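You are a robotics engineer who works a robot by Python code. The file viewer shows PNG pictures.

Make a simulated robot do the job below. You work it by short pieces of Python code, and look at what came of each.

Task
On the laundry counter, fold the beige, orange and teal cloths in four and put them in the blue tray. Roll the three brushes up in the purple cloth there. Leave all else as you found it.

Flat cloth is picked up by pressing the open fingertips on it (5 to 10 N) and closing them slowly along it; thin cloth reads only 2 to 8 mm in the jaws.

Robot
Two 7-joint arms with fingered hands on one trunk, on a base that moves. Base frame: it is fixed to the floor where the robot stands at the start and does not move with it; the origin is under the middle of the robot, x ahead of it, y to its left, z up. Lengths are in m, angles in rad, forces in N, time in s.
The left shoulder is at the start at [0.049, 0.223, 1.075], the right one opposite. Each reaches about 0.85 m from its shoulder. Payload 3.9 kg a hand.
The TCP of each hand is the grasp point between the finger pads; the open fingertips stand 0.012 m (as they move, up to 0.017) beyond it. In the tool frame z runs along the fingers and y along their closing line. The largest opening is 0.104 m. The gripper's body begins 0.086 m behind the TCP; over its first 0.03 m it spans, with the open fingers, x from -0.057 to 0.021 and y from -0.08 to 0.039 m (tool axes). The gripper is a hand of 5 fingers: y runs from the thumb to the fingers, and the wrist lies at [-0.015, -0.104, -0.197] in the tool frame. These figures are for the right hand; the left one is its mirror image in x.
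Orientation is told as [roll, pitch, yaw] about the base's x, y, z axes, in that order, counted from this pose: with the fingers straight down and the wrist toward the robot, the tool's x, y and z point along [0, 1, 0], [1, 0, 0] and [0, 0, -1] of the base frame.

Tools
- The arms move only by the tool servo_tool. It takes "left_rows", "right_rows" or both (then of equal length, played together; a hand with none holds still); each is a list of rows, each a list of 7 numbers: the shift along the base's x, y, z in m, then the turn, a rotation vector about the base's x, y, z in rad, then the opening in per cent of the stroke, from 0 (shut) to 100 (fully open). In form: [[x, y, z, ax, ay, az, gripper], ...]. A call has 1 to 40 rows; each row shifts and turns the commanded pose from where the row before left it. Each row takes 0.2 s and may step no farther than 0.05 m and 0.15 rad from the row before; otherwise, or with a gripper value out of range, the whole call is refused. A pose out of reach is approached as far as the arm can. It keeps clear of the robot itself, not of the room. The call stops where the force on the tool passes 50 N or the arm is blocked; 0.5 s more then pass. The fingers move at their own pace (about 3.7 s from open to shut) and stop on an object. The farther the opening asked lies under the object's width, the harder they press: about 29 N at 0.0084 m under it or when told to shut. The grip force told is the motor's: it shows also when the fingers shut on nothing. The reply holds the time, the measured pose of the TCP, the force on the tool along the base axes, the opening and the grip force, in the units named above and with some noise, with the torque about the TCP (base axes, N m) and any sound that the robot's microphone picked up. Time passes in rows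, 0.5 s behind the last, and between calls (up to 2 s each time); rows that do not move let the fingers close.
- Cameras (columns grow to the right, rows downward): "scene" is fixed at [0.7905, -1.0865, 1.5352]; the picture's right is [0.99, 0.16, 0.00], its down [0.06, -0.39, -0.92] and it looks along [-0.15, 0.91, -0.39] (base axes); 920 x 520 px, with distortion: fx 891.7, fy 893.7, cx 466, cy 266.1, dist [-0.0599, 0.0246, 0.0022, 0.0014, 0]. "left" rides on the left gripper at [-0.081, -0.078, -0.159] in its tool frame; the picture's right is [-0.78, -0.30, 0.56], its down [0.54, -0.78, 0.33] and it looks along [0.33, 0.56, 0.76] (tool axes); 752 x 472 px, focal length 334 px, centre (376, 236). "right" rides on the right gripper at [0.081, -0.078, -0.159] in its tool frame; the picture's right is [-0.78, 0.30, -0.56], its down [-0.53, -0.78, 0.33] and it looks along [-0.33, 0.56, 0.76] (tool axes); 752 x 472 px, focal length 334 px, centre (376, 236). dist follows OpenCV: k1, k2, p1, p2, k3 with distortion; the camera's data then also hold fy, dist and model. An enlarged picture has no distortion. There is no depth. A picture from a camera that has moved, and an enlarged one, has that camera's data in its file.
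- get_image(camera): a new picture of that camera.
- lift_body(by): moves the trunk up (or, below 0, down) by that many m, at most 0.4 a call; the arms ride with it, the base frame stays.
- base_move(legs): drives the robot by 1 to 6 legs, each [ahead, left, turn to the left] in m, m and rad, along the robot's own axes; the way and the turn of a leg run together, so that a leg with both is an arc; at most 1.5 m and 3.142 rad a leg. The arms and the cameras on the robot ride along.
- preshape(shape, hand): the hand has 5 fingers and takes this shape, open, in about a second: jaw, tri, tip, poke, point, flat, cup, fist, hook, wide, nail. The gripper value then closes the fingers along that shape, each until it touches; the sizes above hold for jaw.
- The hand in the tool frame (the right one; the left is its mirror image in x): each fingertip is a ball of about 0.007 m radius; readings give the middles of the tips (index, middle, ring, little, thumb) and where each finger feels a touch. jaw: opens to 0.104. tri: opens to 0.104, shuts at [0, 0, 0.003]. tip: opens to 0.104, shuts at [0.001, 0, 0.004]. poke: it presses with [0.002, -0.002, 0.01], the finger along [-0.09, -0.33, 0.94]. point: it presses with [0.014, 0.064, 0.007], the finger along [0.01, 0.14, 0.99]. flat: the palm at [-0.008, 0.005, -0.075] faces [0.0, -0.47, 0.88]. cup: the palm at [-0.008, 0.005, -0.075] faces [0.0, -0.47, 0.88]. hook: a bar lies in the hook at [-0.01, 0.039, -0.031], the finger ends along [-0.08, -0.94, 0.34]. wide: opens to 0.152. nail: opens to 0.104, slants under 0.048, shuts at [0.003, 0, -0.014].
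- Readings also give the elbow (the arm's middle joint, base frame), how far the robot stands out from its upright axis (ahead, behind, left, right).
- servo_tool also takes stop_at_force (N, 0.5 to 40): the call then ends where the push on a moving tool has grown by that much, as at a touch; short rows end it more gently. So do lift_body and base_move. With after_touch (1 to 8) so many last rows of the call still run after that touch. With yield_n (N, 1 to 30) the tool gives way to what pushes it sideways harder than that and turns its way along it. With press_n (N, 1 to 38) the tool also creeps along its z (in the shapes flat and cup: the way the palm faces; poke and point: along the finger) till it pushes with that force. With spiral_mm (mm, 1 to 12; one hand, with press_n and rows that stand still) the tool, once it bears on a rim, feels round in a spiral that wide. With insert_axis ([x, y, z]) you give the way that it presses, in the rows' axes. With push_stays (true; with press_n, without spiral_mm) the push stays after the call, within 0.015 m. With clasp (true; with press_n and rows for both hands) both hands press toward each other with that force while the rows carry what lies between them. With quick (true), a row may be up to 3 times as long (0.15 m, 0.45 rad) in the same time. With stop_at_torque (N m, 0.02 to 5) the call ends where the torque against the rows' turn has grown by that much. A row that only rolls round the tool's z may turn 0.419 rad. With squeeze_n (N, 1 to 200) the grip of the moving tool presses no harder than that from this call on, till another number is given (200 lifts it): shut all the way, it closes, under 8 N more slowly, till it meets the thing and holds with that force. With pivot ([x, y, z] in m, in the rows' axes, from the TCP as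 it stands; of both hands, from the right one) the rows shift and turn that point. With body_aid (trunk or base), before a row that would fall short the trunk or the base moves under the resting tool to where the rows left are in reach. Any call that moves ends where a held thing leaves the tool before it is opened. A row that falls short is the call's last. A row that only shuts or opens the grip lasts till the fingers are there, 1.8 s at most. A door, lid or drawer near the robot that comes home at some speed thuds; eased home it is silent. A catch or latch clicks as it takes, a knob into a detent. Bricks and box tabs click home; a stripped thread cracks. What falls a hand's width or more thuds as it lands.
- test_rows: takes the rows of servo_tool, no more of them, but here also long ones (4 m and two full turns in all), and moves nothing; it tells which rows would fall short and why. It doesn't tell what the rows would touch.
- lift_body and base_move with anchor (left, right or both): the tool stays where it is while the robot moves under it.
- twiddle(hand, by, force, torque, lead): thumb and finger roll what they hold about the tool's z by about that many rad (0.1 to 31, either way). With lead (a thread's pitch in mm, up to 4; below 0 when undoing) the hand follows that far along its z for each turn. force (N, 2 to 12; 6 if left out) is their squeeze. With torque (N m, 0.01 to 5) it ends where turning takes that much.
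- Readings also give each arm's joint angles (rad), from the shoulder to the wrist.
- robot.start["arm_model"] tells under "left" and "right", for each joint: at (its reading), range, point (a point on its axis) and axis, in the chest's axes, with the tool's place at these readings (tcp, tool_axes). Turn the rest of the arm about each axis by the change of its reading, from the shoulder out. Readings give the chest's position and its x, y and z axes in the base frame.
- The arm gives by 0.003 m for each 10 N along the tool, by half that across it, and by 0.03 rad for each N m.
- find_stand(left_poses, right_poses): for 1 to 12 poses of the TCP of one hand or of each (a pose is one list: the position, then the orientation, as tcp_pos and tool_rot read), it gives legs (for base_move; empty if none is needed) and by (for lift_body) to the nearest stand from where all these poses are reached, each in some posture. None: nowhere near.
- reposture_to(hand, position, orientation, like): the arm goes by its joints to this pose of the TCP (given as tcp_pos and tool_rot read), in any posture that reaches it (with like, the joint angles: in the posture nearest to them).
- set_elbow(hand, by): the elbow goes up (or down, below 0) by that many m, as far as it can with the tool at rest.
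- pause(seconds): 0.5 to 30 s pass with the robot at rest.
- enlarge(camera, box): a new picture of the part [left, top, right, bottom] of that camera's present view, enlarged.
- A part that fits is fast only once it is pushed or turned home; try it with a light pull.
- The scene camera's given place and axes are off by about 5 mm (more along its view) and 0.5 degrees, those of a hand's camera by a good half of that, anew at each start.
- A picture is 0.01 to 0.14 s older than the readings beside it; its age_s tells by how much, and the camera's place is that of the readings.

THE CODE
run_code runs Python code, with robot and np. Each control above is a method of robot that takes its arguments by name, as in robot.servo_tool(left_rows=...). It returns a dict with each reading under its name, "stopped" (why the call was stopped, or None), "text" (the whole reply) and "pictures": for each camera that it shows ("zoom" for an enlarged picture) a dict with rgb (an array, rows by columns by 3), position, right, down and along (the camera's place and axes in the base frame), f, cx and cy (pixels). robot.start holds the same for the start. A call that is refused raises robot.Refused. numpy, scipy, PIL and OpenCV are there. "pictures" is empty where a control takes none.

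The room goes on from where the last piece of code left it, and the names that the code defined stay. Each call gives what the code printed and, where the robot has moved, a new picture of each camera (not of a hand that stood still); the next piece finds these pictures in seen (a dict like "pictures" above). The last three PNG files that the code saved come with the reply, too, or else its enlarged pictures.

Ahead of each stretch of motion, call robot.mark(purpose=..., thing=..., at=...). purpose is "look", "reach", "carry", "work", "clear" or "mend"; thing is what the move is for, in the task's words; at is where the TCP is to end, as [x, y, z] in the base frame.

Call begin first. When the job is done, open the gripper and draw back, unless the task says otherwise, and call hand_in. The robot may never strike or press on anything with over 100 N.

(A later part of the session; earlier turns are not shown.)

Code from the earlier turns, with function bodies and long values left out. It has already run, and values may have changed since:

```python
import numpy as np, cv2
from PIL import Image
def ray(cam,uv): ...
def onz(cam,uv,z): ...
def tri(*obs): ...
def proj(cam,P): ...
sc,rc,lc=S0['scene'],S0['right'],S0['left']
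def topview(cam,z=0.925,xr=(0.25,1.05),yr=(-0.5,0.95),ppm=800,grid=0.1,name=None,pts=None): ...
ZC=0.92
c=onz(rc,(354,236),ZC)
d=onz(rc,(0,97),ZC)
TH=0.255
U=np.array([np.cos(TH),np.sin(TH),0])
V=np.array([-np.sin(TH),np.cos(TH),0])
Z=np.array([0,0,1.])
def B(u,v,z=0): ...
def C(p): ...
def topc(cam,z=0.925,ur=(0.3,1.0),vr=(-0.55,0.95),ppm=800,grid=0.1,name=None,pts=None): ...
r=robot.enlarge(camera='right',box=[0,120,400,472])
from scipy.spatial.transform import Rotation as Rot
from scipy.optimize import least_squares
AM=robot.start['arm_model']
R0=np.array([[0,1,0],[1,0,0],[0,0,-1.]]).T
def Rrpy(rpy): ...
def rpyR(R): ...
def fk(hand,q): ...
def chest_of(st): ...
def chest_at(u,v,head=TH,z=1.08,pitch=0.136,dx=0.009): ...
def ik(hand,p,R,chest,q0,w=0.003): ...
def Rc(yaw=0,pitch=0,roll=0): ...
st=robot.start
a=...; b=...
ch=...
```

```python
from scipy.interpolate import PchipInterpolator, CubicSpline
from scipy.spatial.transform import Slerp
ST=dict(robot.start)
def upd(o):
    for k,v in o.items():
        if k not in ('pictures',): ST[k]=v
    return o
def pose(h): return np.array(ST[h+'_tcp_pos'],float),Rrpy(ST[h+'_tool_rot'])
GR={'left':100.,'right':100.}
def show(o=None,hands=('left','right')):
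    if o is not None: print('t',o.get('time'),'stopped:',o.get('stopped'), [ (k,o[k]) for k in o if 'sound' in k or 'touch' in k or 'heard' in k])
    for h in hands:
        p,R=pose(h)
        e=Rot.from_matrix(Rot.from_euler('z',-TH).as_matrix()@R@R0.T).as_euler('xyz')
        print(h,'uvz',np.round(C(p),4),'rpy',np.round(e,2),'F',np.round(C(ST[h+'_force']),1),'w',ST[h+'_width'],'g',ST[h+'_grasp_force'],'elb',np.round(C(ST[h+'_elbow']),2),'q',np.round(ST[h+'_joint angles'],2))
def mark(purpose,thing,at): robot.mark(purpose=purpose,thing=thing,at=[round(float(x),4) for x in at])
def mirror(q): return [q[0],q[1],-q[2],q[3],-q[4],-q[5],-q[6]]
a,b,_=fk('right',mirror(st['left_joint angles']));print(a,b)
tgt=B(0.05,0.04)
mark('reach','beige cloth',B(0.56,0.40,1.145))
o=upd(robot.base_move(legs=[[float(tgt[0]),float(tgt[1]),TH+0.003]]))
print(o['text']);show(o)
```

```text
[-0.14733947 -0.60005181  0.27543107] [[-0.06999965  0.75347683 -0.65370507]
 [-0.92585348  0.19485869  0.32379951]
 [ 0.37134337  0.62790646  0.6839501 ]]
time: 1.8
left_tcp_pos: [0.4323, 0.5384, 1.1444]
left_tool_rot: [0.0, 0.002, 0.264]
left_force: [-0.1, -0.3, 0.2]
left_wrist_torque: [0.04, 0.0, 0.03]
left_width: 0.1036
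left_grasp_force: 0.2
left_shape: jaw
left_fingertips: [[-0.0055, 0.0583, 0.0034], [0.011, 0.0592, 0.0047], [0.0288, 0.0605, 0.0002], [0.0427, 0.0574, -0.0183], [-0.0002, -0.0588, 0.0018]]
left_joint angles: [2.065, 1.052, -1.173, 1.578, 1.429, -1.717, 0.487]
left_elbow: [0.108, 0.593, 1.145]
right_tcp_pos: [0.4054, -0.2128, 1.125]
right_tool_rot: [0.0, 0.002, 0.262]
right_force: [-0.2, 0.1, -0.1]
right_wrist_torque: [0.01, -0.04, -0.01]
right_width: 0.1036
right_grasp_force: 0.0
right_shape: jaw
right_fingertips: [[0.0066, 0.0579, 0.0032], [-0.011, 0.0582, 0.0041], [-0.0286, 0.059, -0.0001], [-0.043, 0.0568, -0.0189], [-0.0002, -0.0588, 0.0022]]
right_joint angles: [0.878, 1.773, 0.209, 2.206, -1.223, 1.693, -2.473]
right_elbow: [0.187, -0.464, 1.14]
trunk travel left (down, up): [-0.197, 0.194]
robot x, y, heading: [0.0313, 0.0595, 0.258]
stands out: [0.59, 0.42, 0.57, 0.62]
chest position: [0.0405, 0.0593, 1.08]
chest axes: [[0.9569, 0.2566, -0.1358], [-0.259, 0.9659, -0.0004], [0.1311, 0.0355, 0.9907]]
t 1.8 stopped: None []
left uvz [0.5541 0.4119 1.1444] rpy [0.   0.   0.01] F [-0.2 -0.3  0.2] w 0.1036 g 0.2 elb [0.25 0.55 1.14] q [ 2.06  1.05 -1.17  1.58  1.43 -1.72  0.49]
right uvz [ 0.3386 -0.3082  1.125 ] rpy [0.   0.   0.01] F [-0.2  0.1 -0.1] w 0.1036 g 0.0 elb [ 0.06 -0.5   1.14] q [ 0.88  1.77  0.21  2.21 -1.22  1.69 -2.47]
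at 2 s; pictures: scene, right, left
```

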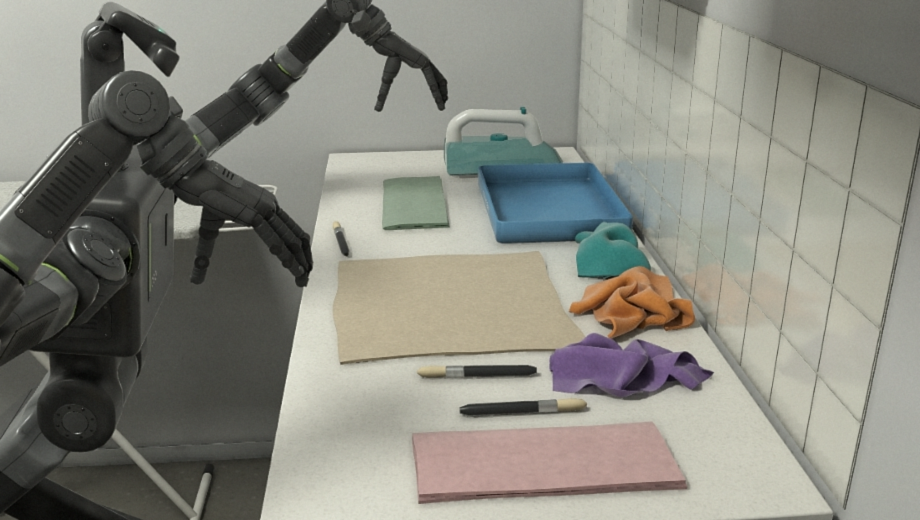

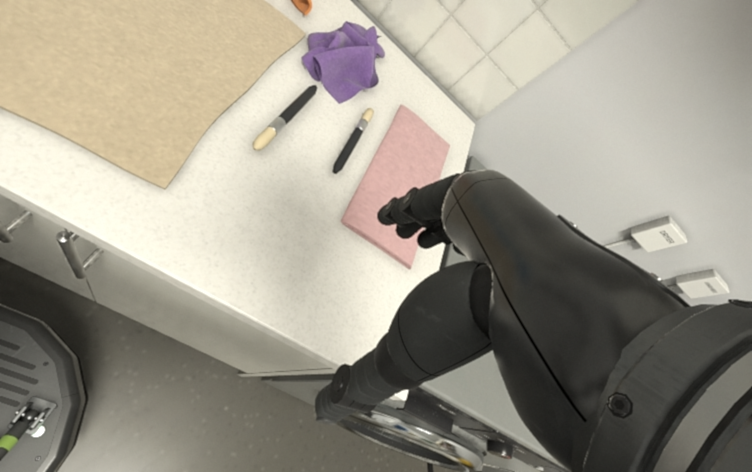

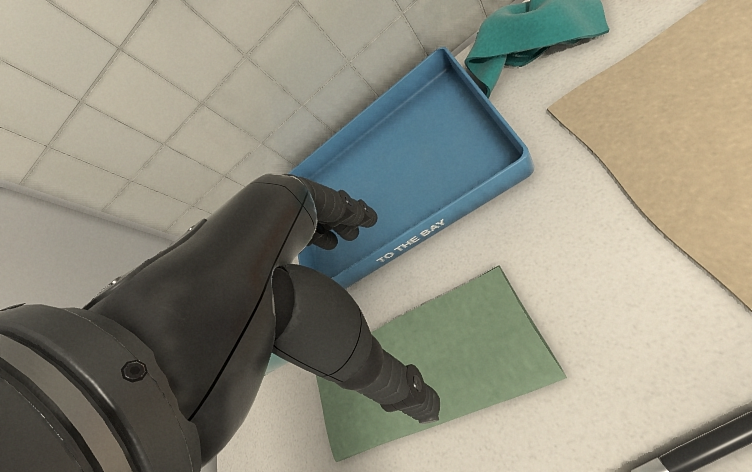

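```python
import itertools
S1=dict(seen)
ql=np.array(st['left_joint angles']);a0,b0,_=fk('left',ql)
for s in itertools.product((1,-1),repeat=5):
    q=ql*np.r_[1,1,s];a,b,_=fk('right',q)
    if np.linalg.norm(a-a0*[1,-1,1])<0.02: print(s,a,a0)
def plan(h,wps,n=None,vmax=0.04,wmax=0.12,start=None,ease=True):
    "wps: list of (p,R,g); returns a function of s in 0..1 and the needed row count"
    p0,Rs=pose(h) if start is None else start
    P=[p0];Rr=[Rs];G=[GR[h]]
    for w in wps:
        P.append(np.array(w[0],float) if w[0] is not None else P[-1]);Rr.append(w[1] if len(w)>1 and w[1] is not None else Rr[-1]);G.append(w[2] if len(w)>2 and w[2] is not None else G[-1])
    d=[max(np.linalg.norm(P[i+1]-P[i])/vmax,Rot.from_matrix(Rr[i+1]@Rr[i].T).magnitude()/wmax,1e-3) for i in range(len(wps))]
    return np.array(P),Rr,np.array(G),np.array(d)
def mkrows(left=None,right=None,vmax=0.035,wmax=0.11,n=None,ease=0.6,lin=False,start=None):
    pl={h:plan(h,w,vmax=vmax,wmax=wmax,start=(start or {}).get(h)) for h,w in (('left',left),('right',right)) if w}
    ds=[v[3] for v in pl.values()]
    same=len(set(len(d) for d in ds))==1
    if same: dd=np.max(ds,0)
    N=n or max(1,int(np.ceil((dd.sum() if same else max(d.sum() for d in ds))*(1+0.25*ease))))
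    while True:
        out={};ok=True
        for h,(P,Rr,G,d) in pl.items():
            t=np.r_[0,np.cumsum(dd if same else d)];t/=t[-1]
            x=np.linspace(0,1,N+1);s=np.clip((1-ease)*x+ease*(3*x**2-2*x**3),0,1)
            Pc=C(P)
            if lin or len(t)==2: pp=np.stack([np.interp(s,t,Pc[:,k]) for k in range(3)],1)
            else: pp=PchipInterpolator(t,Pc)(s)
            pp=pp[:,:1]*U+pp[:,1:2]*V+pp[:,2:]*Z
            rr=Slerp(t,Rot.from_matrix(np.array(Rr)))(s);gg=np.interp(s,t,G)
            rows=[[*(pp[i+1]-pp[i]),*(rr[i+1]*rr[i].inv()).as_rotvec(),float(np.clip(gg[i+1],0,100))] for i in range(N)]
            A=np.array(rows)
            if np.linalg.norm(A[:,:3],axis=1).max()>0.0495 or np.linalg.norm(A[:,3:6],axis=1).max()>0.148: ok=False
            out[h+'_rows']=A.tolist()
        if ok: return out
        N+=1
def run(rows,quiet=False,**kw):
    N=len(next(iter(rows.values())))
    for i in range(0,N,40):
        o=upd(robot.servo_tool(**{k:v[i:i+40] for k,v in rows.items()},**kw))
        for k,v in rows.items(): GR[k[:-5]]=v[min(i+39,N-1)][6]
        if o.get('stopped'): break
    if not quiet:
        show(o,[k[:-5] for k in rows])
        ex=[l for l in o['text'].split('\n') if not any(l.startswith(x) for x in ('time','left_tcp','left_tool','left_force','left_wrist','left_width','left_grasp','left_shape','left_fingertips','left_joint','left_elbow','right_tcp','right_tool','right_force','right_wrist','right_width','right_grasp','right_shape','right_fingertips','right_joint','right_elbow','trunk travel','robot x','stands out','chest'))]
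        if ex: print('  >>',' | '.join(ex))
    return o
def test(rows):
    N=len(next(iter(rows.values())))
    k=int(np.ceil(N/40))
    if k>1:
        r2={}
        for key,v in rows.items():
            A=np.array(v);L=[]
            for i in range(0,N,k):
                b=A[i:i+k];R_=Rot.identity()
                for x in b: R_=Rot.from_rotvec(x[3:6])*R_
                L.append([*b[:,:3].sum(0),*R_.as_rotvec(),b[-1,6]])
            r2[key]=np.array(L).tolist()
        rows=r2
    o=robot.test_rows(**rows);print(N,'rows:',o['text']);return o
rows=mkrows(left=[(B(0.43,0.195,1.0),Rc(),45),(B(0.43,0.195,0.935),),(B(0.6,0.195,1.05),),(B(0.75,0.195,0.95),)],
            right=[(B(0.43,-0.115,1.0),Rc(),45),(B(0.43,-0.115,0.935),),(B(0.6,-0.115,1.05),),(B(0.75,-0.115,0.95),)])
test(rows)
print(tri((S1['right'],(165,188)),(sc,(340,361.5))), tri((S1['right'],(165,188)),(rc,(50,44))))
print(tri((S1['left'],(547,110)),(lc,(406,233))),tri((S1['left'],(547,110)),(sc,(541.5,251.5))))
topc(S1['left'],z=0.928,name='t1.png');topc(S1['right'],z=0.928,name='t2.png');
```

```text
(1, 1, 1, 1, 1) [ 0.48888672 -0.36048325  0.13323174] [0.48866694 0.36073936 0.13309417]
25 rows: right hand would fall short: row 22, 23, 24, 25 (row 22: joint 1, 2 at its end (1 is at the shoulder); short by 0.019 m and 0.0 rad; another posture of the arm reaches the last pose; with body_aid the robot looks for a place from which the rows are in reach)
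left fingertips at the last pose, as now bent (base frame): [[0.734, 0.386, 0.948], [0.731, 0.403, 0.947], [0.727, 0.42, 0.951], [0.721, 0.433, 0.97], [0.619, 0.363, 0.949]]
right fingertips at the last pose, as now bent (base frame): [[0.809, 0.098, 0.948], [0.814, 0.082, 0.947], [0.818, 0.065, 0.951], [0.82, 0.05, 0.97], [0.697, 0.063, 0.949]]
(array([ 0.44122769, -0.03944835,  0.930104  ]), [0.0018, 0.0018]) (array([ 0.4487991 , -0.03352962,  0.9151747 ]), [0.0003, 0.0003])
(array([0.69705308, 0.40865507, 0.90653998]), [0.0, 0.0]) (array([0.68068345, 0.41075003, 0.92883838]), [0.0012, 0.0012])
at 2 s; pictures: scene, t1.png, t2.png
```

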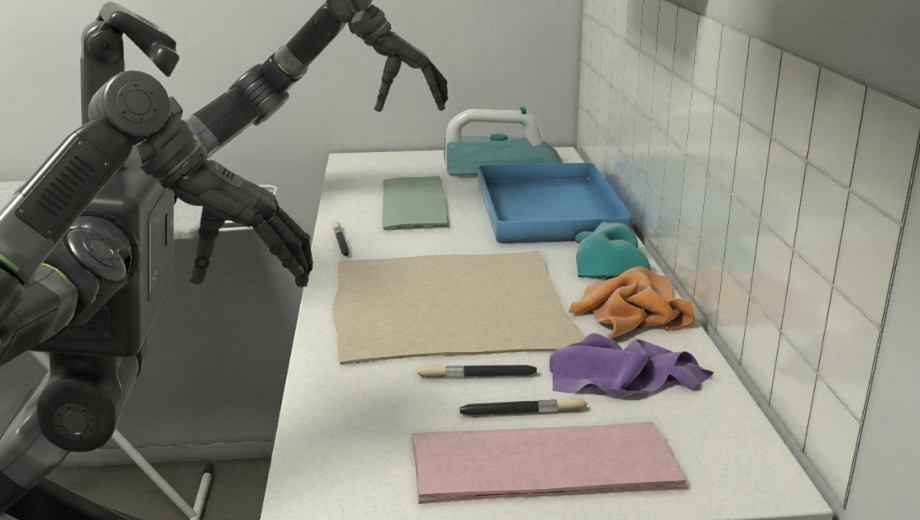

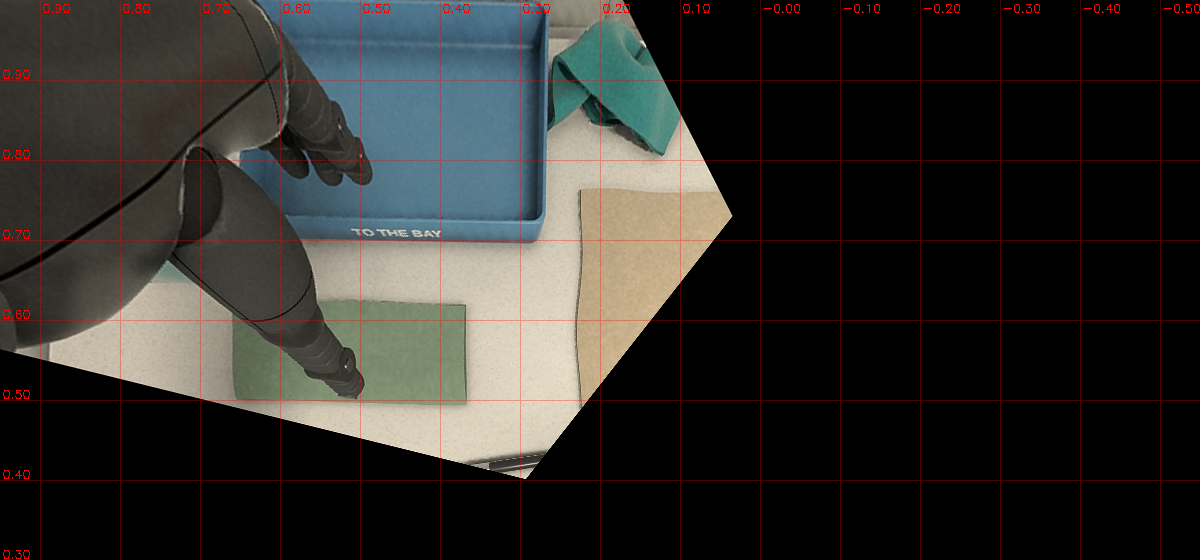

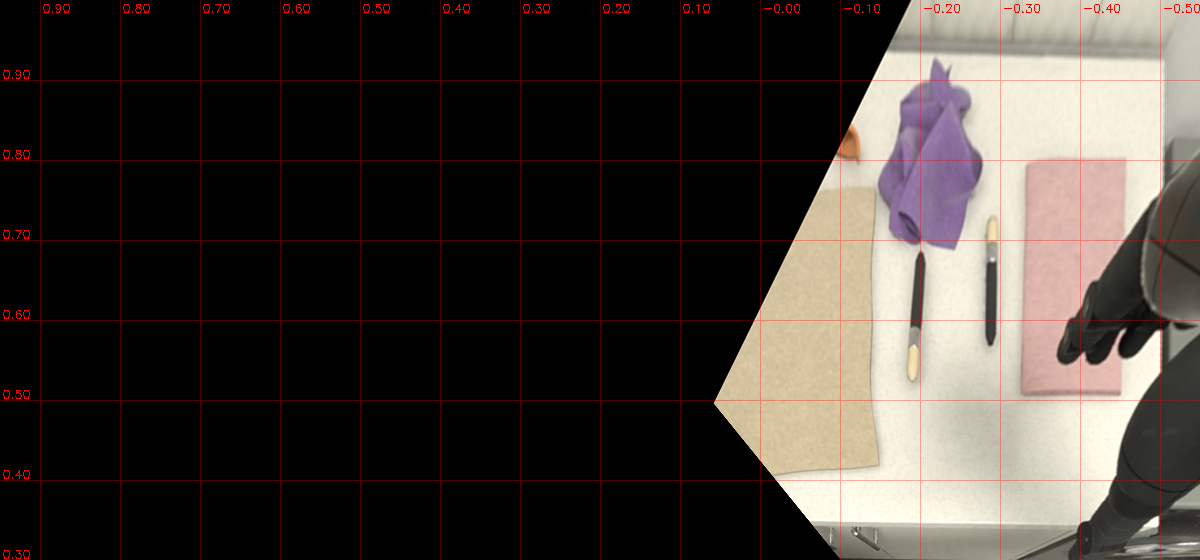

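```python
ch=chest_of(ST)
pR=B(0.44,-0.12,1.02);pL=B(0.435,0.20,1.02)
qR,e,el=ik('right',pR,Rc(0.1),ch,ST['left_joint angles']);print(qR,e,C(el))
qL,e,el=ik('left',pL,Rc(-0.1),ch,ST['left_joint angles']);print(qL,e,C(el))
def fl(x): return [float(a) for a in x]
mark('reach','beige cloth',pR)
o=upd(robot.reposture_to(hand='right',position=fl(pR),orientation=fl(rpyR(Rc(0.1))),like=fl(qR)))
show(o)
mark('reach','beige cloth',pL)
o=run(mkrows(left=[(pL,Rc(-0.1),45)],right=[(pR,Rc(0.1),45)]))
print(ST['left_fingertips'],ST['right_fingertips'],ST['chest position'])
```

```text
[ 1.92689386  0.95843904 -1.22182573  2.34378956  1.40925085 -1.67859076
  1.25646064] 7.482454587290641e-05 [ 0.29424769 -0.43136159  1.12654152]
[ 1.93347141  0.88878591 -1.227238    2.34108966  1.40429771 -1.6954522
  1.30643854] 7.852501794110472e-05 [0.30421601 0.5146314  1.13125374]
t 7.9 stopped: None []
left uvz [0.5548 0.4122 1.1442] rpy [-0.    0.    0.01] F [-0.1 -0.2 -0.3] w 0.1036 g 0.0 elb [0.25 0.55 1.14] q [ 2.06  1.05 -1.17  1.58  1.43 -1.72  0.49]
right uvz [ 0.4403 -0.1196  1.02  ] rpy [-0.  -0.   0.1] F [ 0.   0.1 -0.1] w 0.1036 g 0.0 elb [ 0.3  -0.43  1.12] q [ 1.87  0.94 -1.16  2.35  1.4  -1.72  1.25]
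t 10.3 stopped: None []
left uvz [0.4346 0.1995 1.0198] rpy [ 0.  -0.  -0.1] F [-0.2 -0.   0.3] w 0.044 g 0.0 elb [0.3  0.51 1.13] q [ 1.93  0.88 -1.22  2.35  1.4  -1.7   1.32]
right uvz [ 0.4402 -0.1205  1.0201] rpy [-0.  -0.   0.1] F [-0.2  0.1  0.1] w 0.044 g 0.2 elb [ 0.3  -0.43  1.12] q [ 1.89  0.95 -1.18  2.35  1.4  -1.7   1.25]
  >> left joints allow a turn about the tool's z of: [4.014, -2.269] | right joints allow a turn about the tool's z of: [2.269, -4.014]
[[-0.006, 0.0268, 0.0047], [0.0108, 0.0281, 0.0026], [0.027, 0.0313, 0.0001], [0.0439, 0.0333, -0.012], [-0.0001, -0.0281, 0.0031]] [[0.0057, 0.0266, 0.0034], [-0.0113, 0.0298, 0.0027], [-0.0267, 0.0311, 0.0001], [-0.0441, 0.0329, -0.0121], [0.0008, -0.0267, 0.0022]] [0.0411, 0.0592, 1.0806]
at 10 s; pictures: scene, right, left
```

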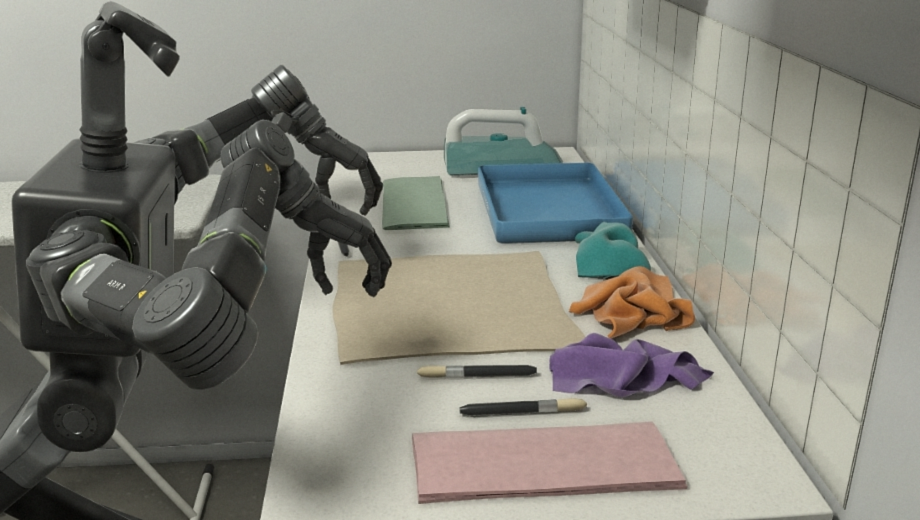

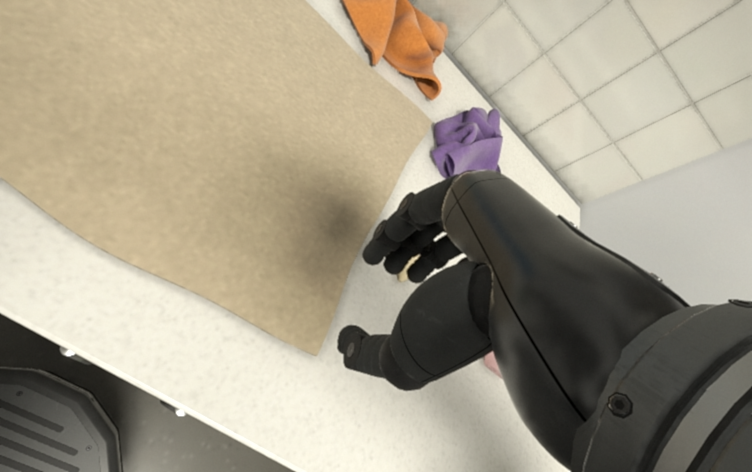

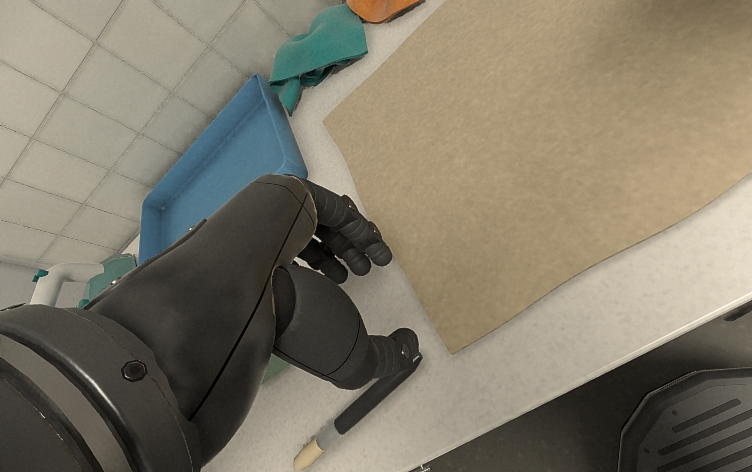

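```python
S2=dict(seen)
def T(*obs):
    p,e=tri(*obs);return np.round(C(p),4),e
print('NR',T((S2['right'],(316,356)),(S1['right'],(165,188))),T((S2['right'],(316,356)),(rc,(50,44))),T((S2['right'],(316,356)),(sc,(340,361.5))))
print('FR',T((S2['right'],(431,122)),(S1['right'],(305,34))),T((S2['right'],(431,122)),(lc,(598,26))))
print('FL',T((S2['left'],(322,122)),(S1['left'],(547,110))),T((S2['left'],(322,122)),(lc,(406,233))),T((S2['left'],(322,122)),(sc,(541.5,251.5))))
print('NL',T((S2['left'],(451,354)),(sc,(339,261))))
for z in (0.915,0.92,0.925):
    print(z,[np.round(C(onz(S2[c],p,z))[:2],4).tolist() for c,p in (('left',(451,354)),('right',(316,356)),('left',(322,122)),('right',(431,122)))])
a=topc(S2['left'],z=0.922,vr=(-0.3,0.5));b=topc(S2['right'],z=0.922,vr=(-0.4,0.4))
Image.fromarray(np.hstack([a,b])).save('t1.png')
```

```text
NR (array([ 0.4251, -0.1453,  0.9153]), [0.0005, 0.0005]) (array([ 0.4253, -0.1457,  0.9151]), [0.0007, 0.0007]) (array([ 0.4183, -0.1417,  0.9257]), [0.0035, 0.0035])
FR (array([ 0.7849, -0.1395,  0.9129]), [0.0006, 0.0006]) (array([ 0.7815, -0.1389,  0.9143]), [0.0, 0.0])
FL (array([0.7739, 0.2204, 0.913 ]), [0.0013, 0.0013]) (array([0.7705, 0.2184, 0.9163]), [0.0002, 0.0002]) (array([0.7596, 0.2171, 0.9285]), [0.0049, 0.0049])
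NL (array([0.4047, 0.2055, 0.935 ]), [0.0046, 0.0046])
0.915 [[0.4144, 0.2134], [0.4247, -0.1453], [0.7725, 0.2191], [0.7805, -0.1387]]
0.92 [[0.4131, 0.2118], [0.4233, -0.1434], [0.7644, 0.2173], [0.7724, -0.137]]
0.925 [[0.4119, 0.2101], [0.422, -0.1416], [0.7564, 0.2156], [0.7643, -0.1353]]
at 10 s; pictures: t1.png
```

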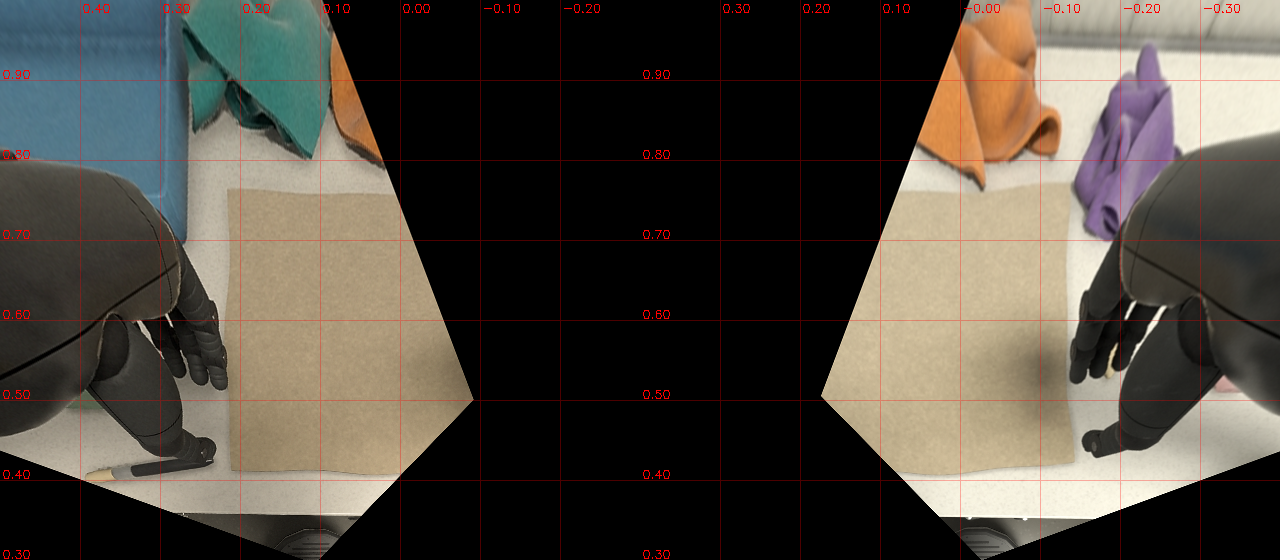

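```python
pL=B(0.447,0.187,0.934);pR=B(0.457,-0.118,0.934)
rows=mkrows(left=[(pL,Rc(0.0),45)],right=[(pR,Rc(0.0),45)],vmax=0.025)
test(rows)
mark('reach','beige cloth',pL)
o=run(rows)
def still(hands,n,g=None):
    out={}
    for h in hands:
        gg=np.full(n,GR[h]) if g is None else np.linspace(GR[h],g,n+1)[1:]
        out[h+'_rows']=[[0,0,0,0,0,0,float(x)] for x in gg]
    return out
LR=('left','right')
o=run(still(LR,6),press_n=7)
print(o['text'])
```

```text
5 rows: every row is in reach
left fingertips at the last pose, as now bent (base frame): [[0.412, 0.294, 0.931], [0.41, 0.311, 0.932], [0.408, 0.327, 0.935], [0.406, 0.343, 0.947], [0.357, 0.286, 0.932]]
right fingertips at the last pose, as now bent (base frame): [[0.496, 0.014, 0.931], [0.502, -0.002, 0.93], [0.508, -0.017, 0.934], [0.515, -0.032, 0.946], [0.446, -0.006, 0.932]]
t 12.5 stopped: None []
left uvz [0.447  0.1864 0.9357] rpy [ 0. -0. -0.] F [-0.2 -0.1 -0.1] w 0.0464 g 0.1 elb [0.32 0.5  1.09] q [ 1.78  0.83 -1.4   2.41  1.12 -1.67  1.5 ]
right uvz [ 0.4565 -0.1186  0.934 ] rpy [0. 0. 0.] F [-0.4  0.3  0.2] w 0.0468 g 0.1 elb [ 0.3  -0.43  1.08] q [ 1.7   0.94 -1.32  2.4   1.11 -1.65  1.4 ]
  >> left joints allow a turn about the tool's z of: [4.363, -1.571] | right joints allow a turn about the tool's z of: [2.094, -4.189]
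t 14.2 stopped: None []
left uvz [0.4467 0.187  0.9252] rpy [ 0. -0.  0.] F [0.4 0.4 7. ] w 0.0472 g 0.0 elb [0.32 0.5  1.09] q [ 1.75  0.84 -1.41  2.41  1.08 -1.66  1.51]
right uvz [ 0.4564 -0.1188  0.9248] rpy [0. 0. 0.] F [-0.1 -1.   7.3] w 0.0462 g 0.1 elb [ 0.3  -0.43  1.07] q [ 1.67  0.95 -1.33  2.41  1.07 -1.64  1.4 ]
  >> left_mean force: [-0.05, 0.17, 2.98] | right_mean force: [-0.02, -0.25, 3.29] | left joints allow a turn about the tool's z of: [4.363, -2.094] | right joints allow a turn about the tool's z of: [1.571, -4.189]
time: 14.2
left_tcp_pos: [0.3851, 0.2936, 0.9252]
left_tool_rot: [0.0, -0.005, 0.255]
left_force: [0.3, 0.5, 7.0]
left_mean force: [-0.05, 0.17, 2.98]
left_wrist_torque: [0.03, 0.07, 0.06]
left_width: 0.0472
left_grasp_force: 0.0
left_shape: jaw
left_fingertips: [[-0.0054, 0.0299, 0.0045], [0.0107, 0.0299, 0.0034], [0.027, 0.0313, 0.0001], [0.0439, 0.0333, -0.012], [0.0001, -0.0321, 0.003]]
left_joint angles: [1.749, 0.84, -1.412, 2.414, 1.079, -1.658, 1.511]
left_elbow: [0.186, 0.568, 1.088]
right_tcp_pos: [0.4716, 0.0002, 0.9248]
right_tool_rot: [0.004, 0.0, 0.257]
right_force: [0.2, -1.0, 7.3]
right_mean force: [-0.02, -0.25, 3.29]
right_wrist_torque: [0.03, -0.08, -0.03]
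right_width: 0.0462
right_grasp_force: 0.1
right_shape: jaw
right_fingertips: [[0.0062, 0.0299, 0.0043], [-0.0111, 0.0308, 0.0048], [-0.0267, 0.0311, 0.0001], [-0.0441, 0.0329, -0.0121], [-0.0006, -0.0311, 0.0033]]
right_joint angles: [1.674, 0.949, -1.332, 2.409, 1.073, -1.635, 1.4]
right_elbow: [0.402, -0.339, 1.073]
left joints allow a turn about the tool's z of: [4.363, -2.094]
right joints allow a turn about the tool's z of: [1.571, -4.189]
trunk travel left (down, up): [-0.197, 0.194]
robot x, y, heading: [0.0314, 0.0595, 0.258]
stands out: [0.48, 0.42, 0.52, 0.55]
chest position: [0.0406, 0.0588, 1.0797]
chest axes: [[0.9569, 0.2565, -0.136], [-0.2589, 0.9659, 0.0002], [0.1314, 0.0351, 0.9907]]
at 14 s; pictures: scene, right, left
```

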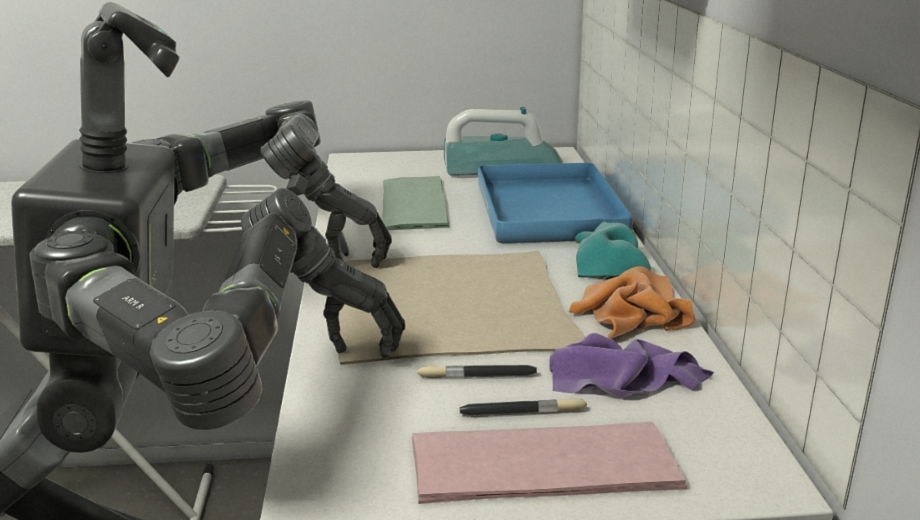

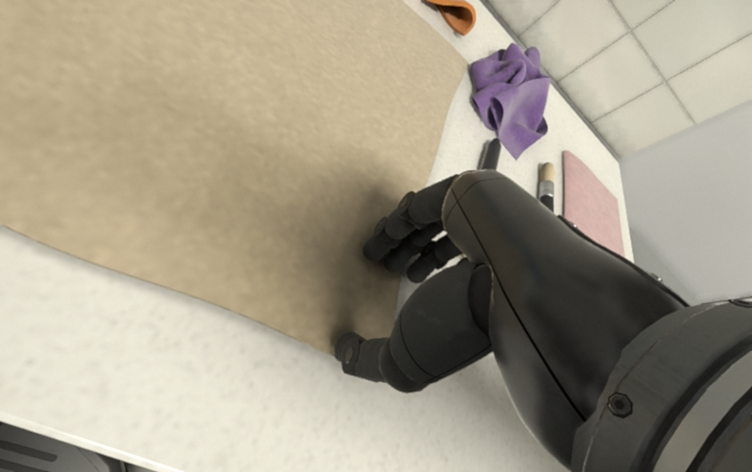

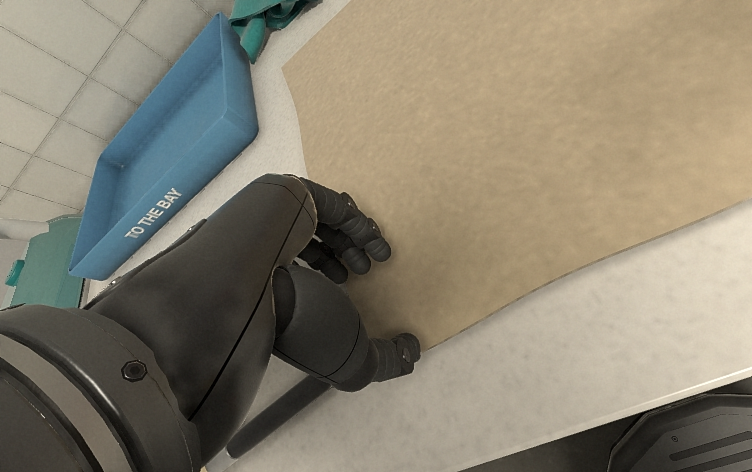

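```python
mark('work','beige cloth',pose('left')[0])
rows=still(LR,10,0)
for k in rows: rows[k]+= [[0,0,0,0,0,0,0]]*2
o=run(rows,press_n=7)
print(ST['left_fingertips'],ST['right_fingertips'])
def zoom(cam,box,name):
    r=robot.enlarge(camera=cam,box=[int(b) for b in box]);Image.fromarray(r['pictures']['zoom']['rgb']).save(name);return r['pictures']['zoom']
zoom('scene',[280,220,480,380],'z1.png');
```

```text
t 17.5 stopped: stopped in row 7 (right hand): the held thing left the tool; the commanded pose is now the measured one []
left uvz [0.4476 0.1858 0.925 ] rpy [-0.   -0.01  0.  ] F [ 0.7 -0.2  2.6] w 0.014 g 13.5 elb [0.32 0.5  1.09] q [ 1.74  0.84 -1.41  2.42  1.07 -1.66  1.52]
right uvz [ 0.4569 -0.1181  0.9246] rpy [ 0. -0.  0.] F [-1.5  0.6  4.6] w 0.0124 g 0.1 elb [ 0.3  -0.43  1.07] q [ 1.67  0.95 -1.33  2.41  1.07 -1.63  1.4 ]
  >> left_mean force: [0.89, -0.11, 6.33] | right_mean force: [0.83, 0.41, 6.32] | left joints allow a turn about the tool's z of: [4.363, -2.094] | right joints allow a turn about the tool's z of: [1.571, -4.189] | stopped in row 7 (right hand): the held thing left the tool; the commanded pose is now the measured one
[[-0.0063, 0.0135, 0.0032], [0.0111, 0.0123, 0.0033], [0.0274, 0.0117, 0.0012], [0.0423, 0.0116, -0.0122], [-0.001, -0.0063, 0.0004]] [[0.0058, 0.0113, 0.0034], [-0.0121, 0.0148, 0.0045], [-0.0268, 0.0149, -0.0002], [-0.0429, 0.0165, -0.0119], [0.0001, -0.011, 0.0021]]
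at 18 s; pictures: scene, right, left, z1.png
```

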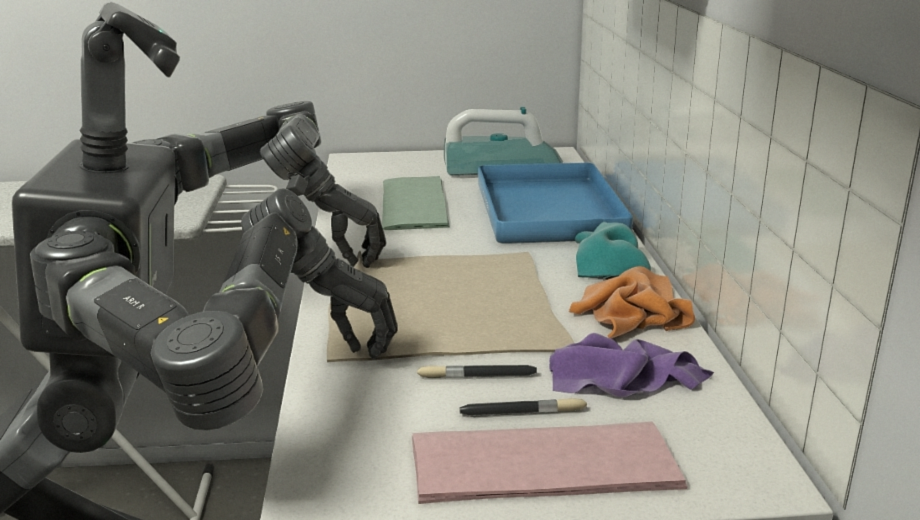

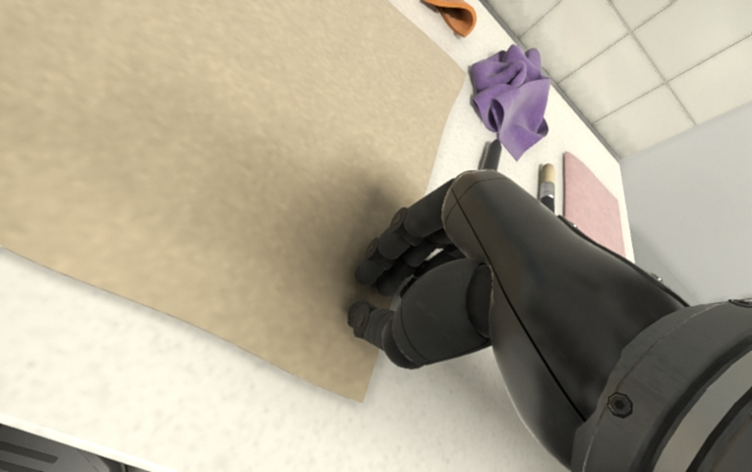

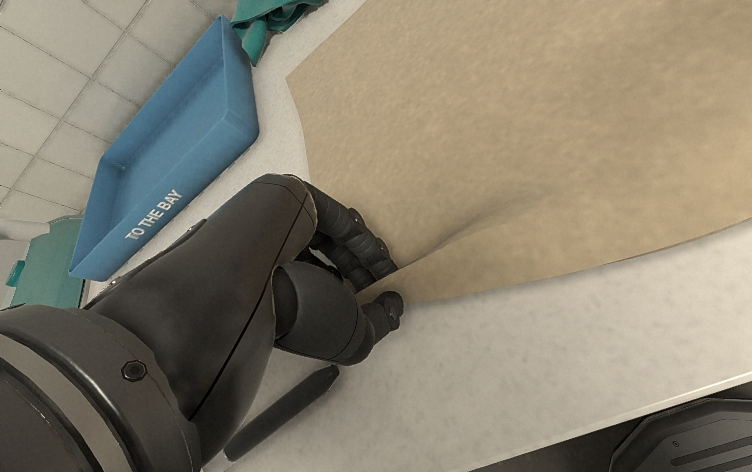

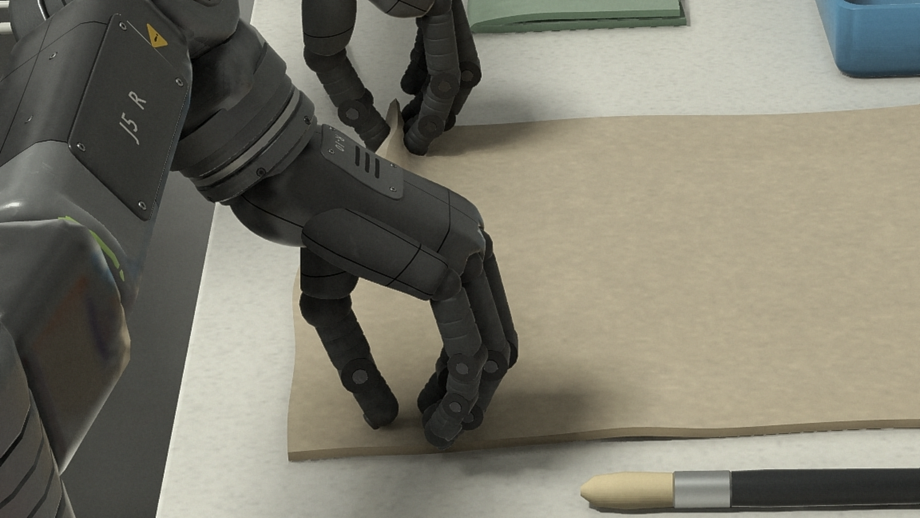

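```python
ZT=0.914
cr=C(onz(seen['right'],(362,403),ZT));print(cr,C(onz(seen['right'],(250,355),ZT)))
GR['left']=13.5;GR['right']=12.
pR=B(cr[0]+0.029,cr[1]+0.027,0.930)
mark('mend','beige cloth',pR)
p0=pose('right')[0]
rows=mkrows(right=[(p0+[0,0,0.01],None,14),(pR+[0,0,0.008],Rc(0,-0.04),45),(pR,None,45)],n=7)
rows['left_rows']=[[0,0,0,0,0,0,max(0,13.5-4.5*(i+1))] for i in range(7)]
o=run(rows)
o=run(still(['right'],4),press_n=8)
print(ST['left_fingertips'],ST['right_fingertips'])
```

```text
[ 0.40638419 -0.13868263  0.914     ] [ 0.40456348 -0.07325033  0.914     ]
t 19.3 stopped: None []
right uvz [ 0.4353 -0.1115  0.9281] rpy [ 0.   -0.03  0.  ] F [0.1 0.2 0.2] w 0.0454 g 0.2 elb [ 0.31 -0.43  1.07] q [ 1.68  0.93 -1.32  2.5   1.06 -1.69  1.48]
left uvz [0.4477 0.186  0.9254] rpy [-0.   -0.01  0.  ] F [-0.1  0.4  4.6] w 0.006 g 29.3 elb [0.32 0.5  1.09] q [ 1.75  0.84 -1.41  2.42  1.07 -1.66  1.52]
  >> left joints allow a turn about the tool's z of: [4.363, -2.094] | right joints allow a turn about the tool's z of: [1.396, -4.363]
t 20.6 stopped: None []
right uvz [ 0.4361 -0.1113  0.9244] rpy [ 0.   -0.03  0.  ] F [-0.3 -0.7  9.7] w 0.046 g 0.1 elb [ 0.31 -0.43  1.07] q [ 1.67  0.93 -1.32  2.5   1.04 -1.69  1.48]
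  >> left_mean force: [0.23, 0.14, 4.23] | right_mean force: [-0.12, -0.22, 5.73] | right joints allow a turn about the tool's z of: [1.396, -4.363]
[[-0.0141, 0.0108, 0.0042], [0.0116, 0.0104, 0.0045], [0.0274, 0.0069, 0.0012], [0.0436, 0.0081, -0.0122], [-0.0051, -0.0048, 0.0017]] [[0.0067, 0.0314, 0.0034], [-0.0112, 0.0307, 0.0043], [-0.0277, 0.0313, -0.0001], [-0.0436, 0.033, -0.0121], [-0.0005, -0.0308, 0.0032]]
at 21 s; pictures: scene, right, left
```

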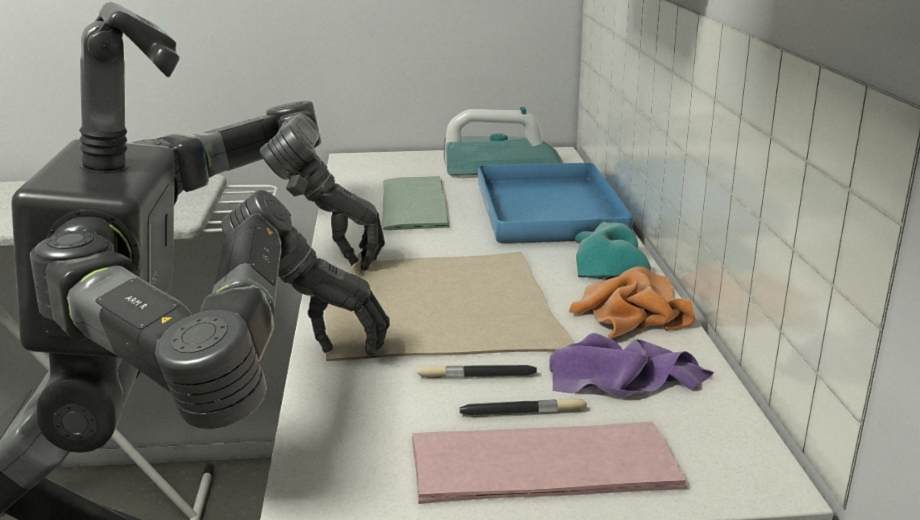

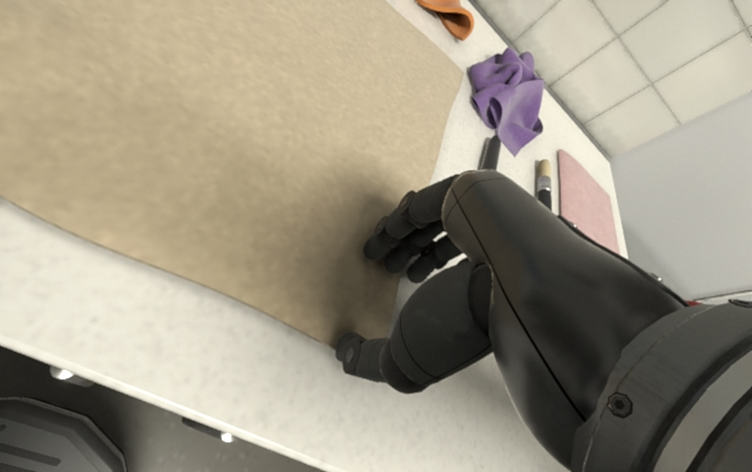

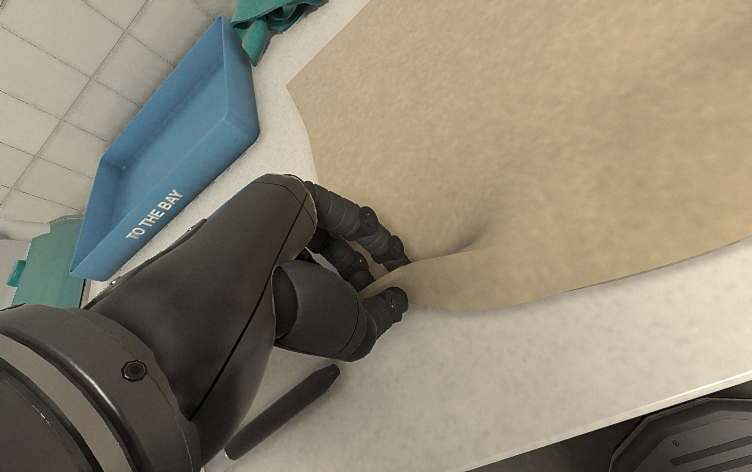

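```python
mark('work','beige cloth',pose('right')[0])
rows=still(['right'],10,0)
for k in rows: rows[k]+= [[0,0,0,0,0,0,0]]*1
o=run(rows,press_n=8,squeeze_n=18)
print(ST['left_fingertips'],ST['right_fingertips'])
zoom('scene',[280,220,480,380],'z1.png');
```

```text
t 24.9 stopped: None []
right uvz [ 0.4371 -0.1108  0.9232] rpy [ 0.   -0.04  0.  ] F [1.1 0.8 8.2] w 0.014 g 17.7 elb [ 0.31 -0.43  1.07] q [ 1.66  0.93 -1.33  2.5   1.03 -1.68  1.49]
  >> left_mean force: [0.12, -0.14, 4.24] | right_mean force: [0.39, 0.27, 7.46] | right joints allow a turn about the tool's z of: [1.396, -4.363]
[[-0.0146, 0.0109, 0.0042], [0.0116, 0.0104, 0.0045], [0.0274, 0.0069, 0.0012], [0.0436, 0.0081, -0.0122], [-0.0042, -0.0052, 0.0011]] [[0.0051, 0.0142, 0.005], [-0.0117, 0.0136, 0.0029], [-0.0278, 0.0105, 0.0017], [-0.0427, 0.0122, -0.0126], [0.0023, -0.0049, 0.0009]]
at 25 s; pictures: scene, right, z1.png
```

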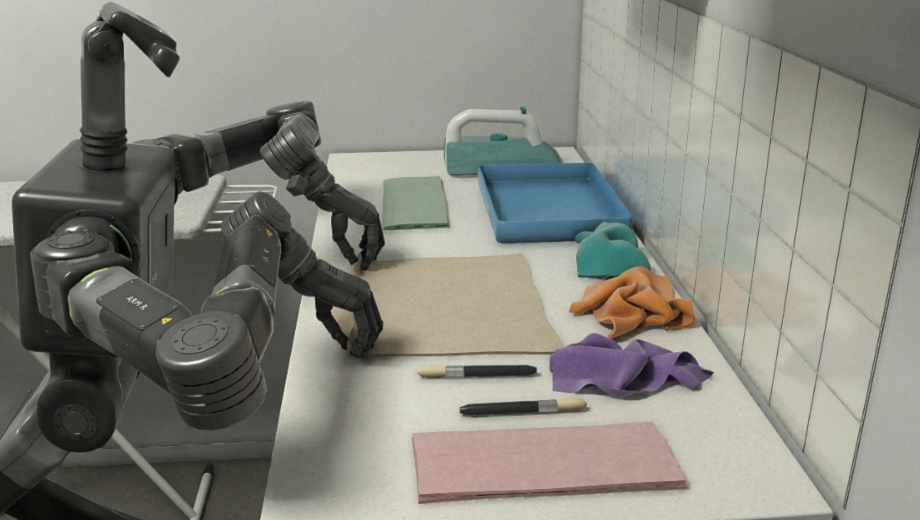

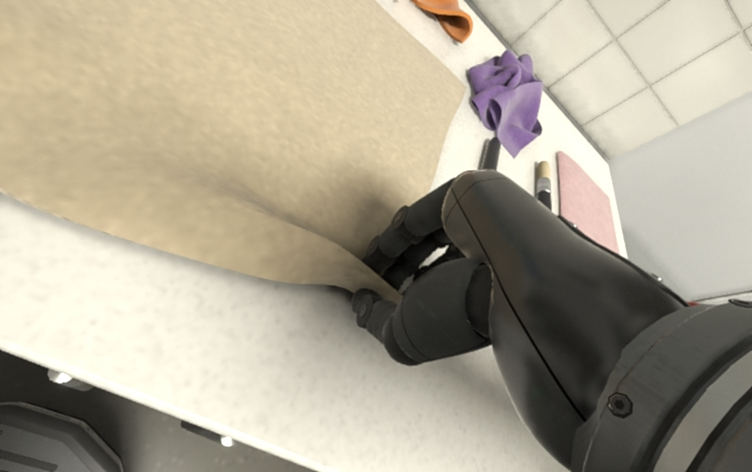

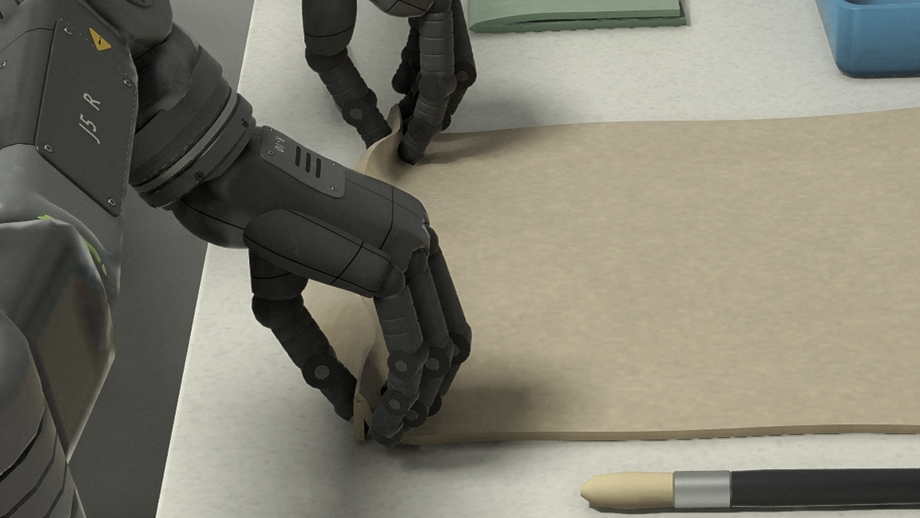

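```python
im=robot.get_image(camera='left')['pictures']['left']
FL=C(onz(im,(287,87),ZT));FR=C(onz(seen['right'],(464,92),ZT));print(FL,FR)
def arc(h,far,dv,pitch):
    p=C(pose(h)[0]);ue=far[0]-0.055;ve=far[1]+dv
    w=[]
    for f,z,pp in ((0.18,0.985,0.0),(0.52,1.035,0.3),(0.82,1.0,0.75),(1.0,0.952,1)):
        w.append((B(p[0]+f*(ue-p[0]),p[1]+f*(ve-p[1]),z),Rc(0,pitch*pp),0))
    return w
wl=arc('left',FL,-0.028,0.3);wr=arc('right',FR,0.028,0.3)
print(C(wl[-1][0]),C(wr[-1][0]))
rows=mkrows(left=wl,right=wr,vmax=0.025)
test(rows)
mark('work','beige cloth',wl[-1][0])
o=run(rows,squeeze_n=18)
zoom('scene',[380,200,620,380],'z1.png');
```

```text
[0.73668173 0.21837575 0.914     ] [ 0.73203028 -0.14695817  0.914     ]
[0.68168173 0.19037575 0.952     ] [ 0.67703028 -0.11895817  0.952     ]
15 rows: every row is in reach
left fingertips at the last pose, as now bent (base frame): [[0.624, 0.344, 0.943], [0.618, 0.369, 0.943], [0.611, 0.384, 0.947], [0.612, 0.401, 0.959], [0.608, 0.351, 0.95]]
right fingertips at the last pose, as now bent (base frame): [[0.695, 0.063, 0.94], [0.699, 0.048, 0.941], [0.701, 0.031, 0.944], [0.71, 0.017, 0.956], [0.679, 0.056, 0.949]]
t 28.5 stopped: None []
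left uvz [0.6823 0.1901 0.9499] rpy [ 0.   0.3 -0. ] F [-0.7 -1.   0. ] w 0.0032 g 17.6 elb [0.4  0.38 1.1 ] q [ 1.78  0.4  -1.38  1.1   1.31 -1.53  0.68]
right uvz [ 0.6759 -0.1201  0.9471] rpy [-0.   0.3 -0. ] F [-0.3  1.   0.3] w 0.0078 g 18.1 elb [ 0.4  -0.31  1.09] q [ 1.74  0.48 -1.31  1.18  1.27 -1.57  0.67]
  >> left joints allow a turn about the tool's z of: [1.047, -1.222] | right joints allow a turn about the tool's z of: [1.222, -1.222]
at 29 s; pictures: scene, right, left, z1.png
```

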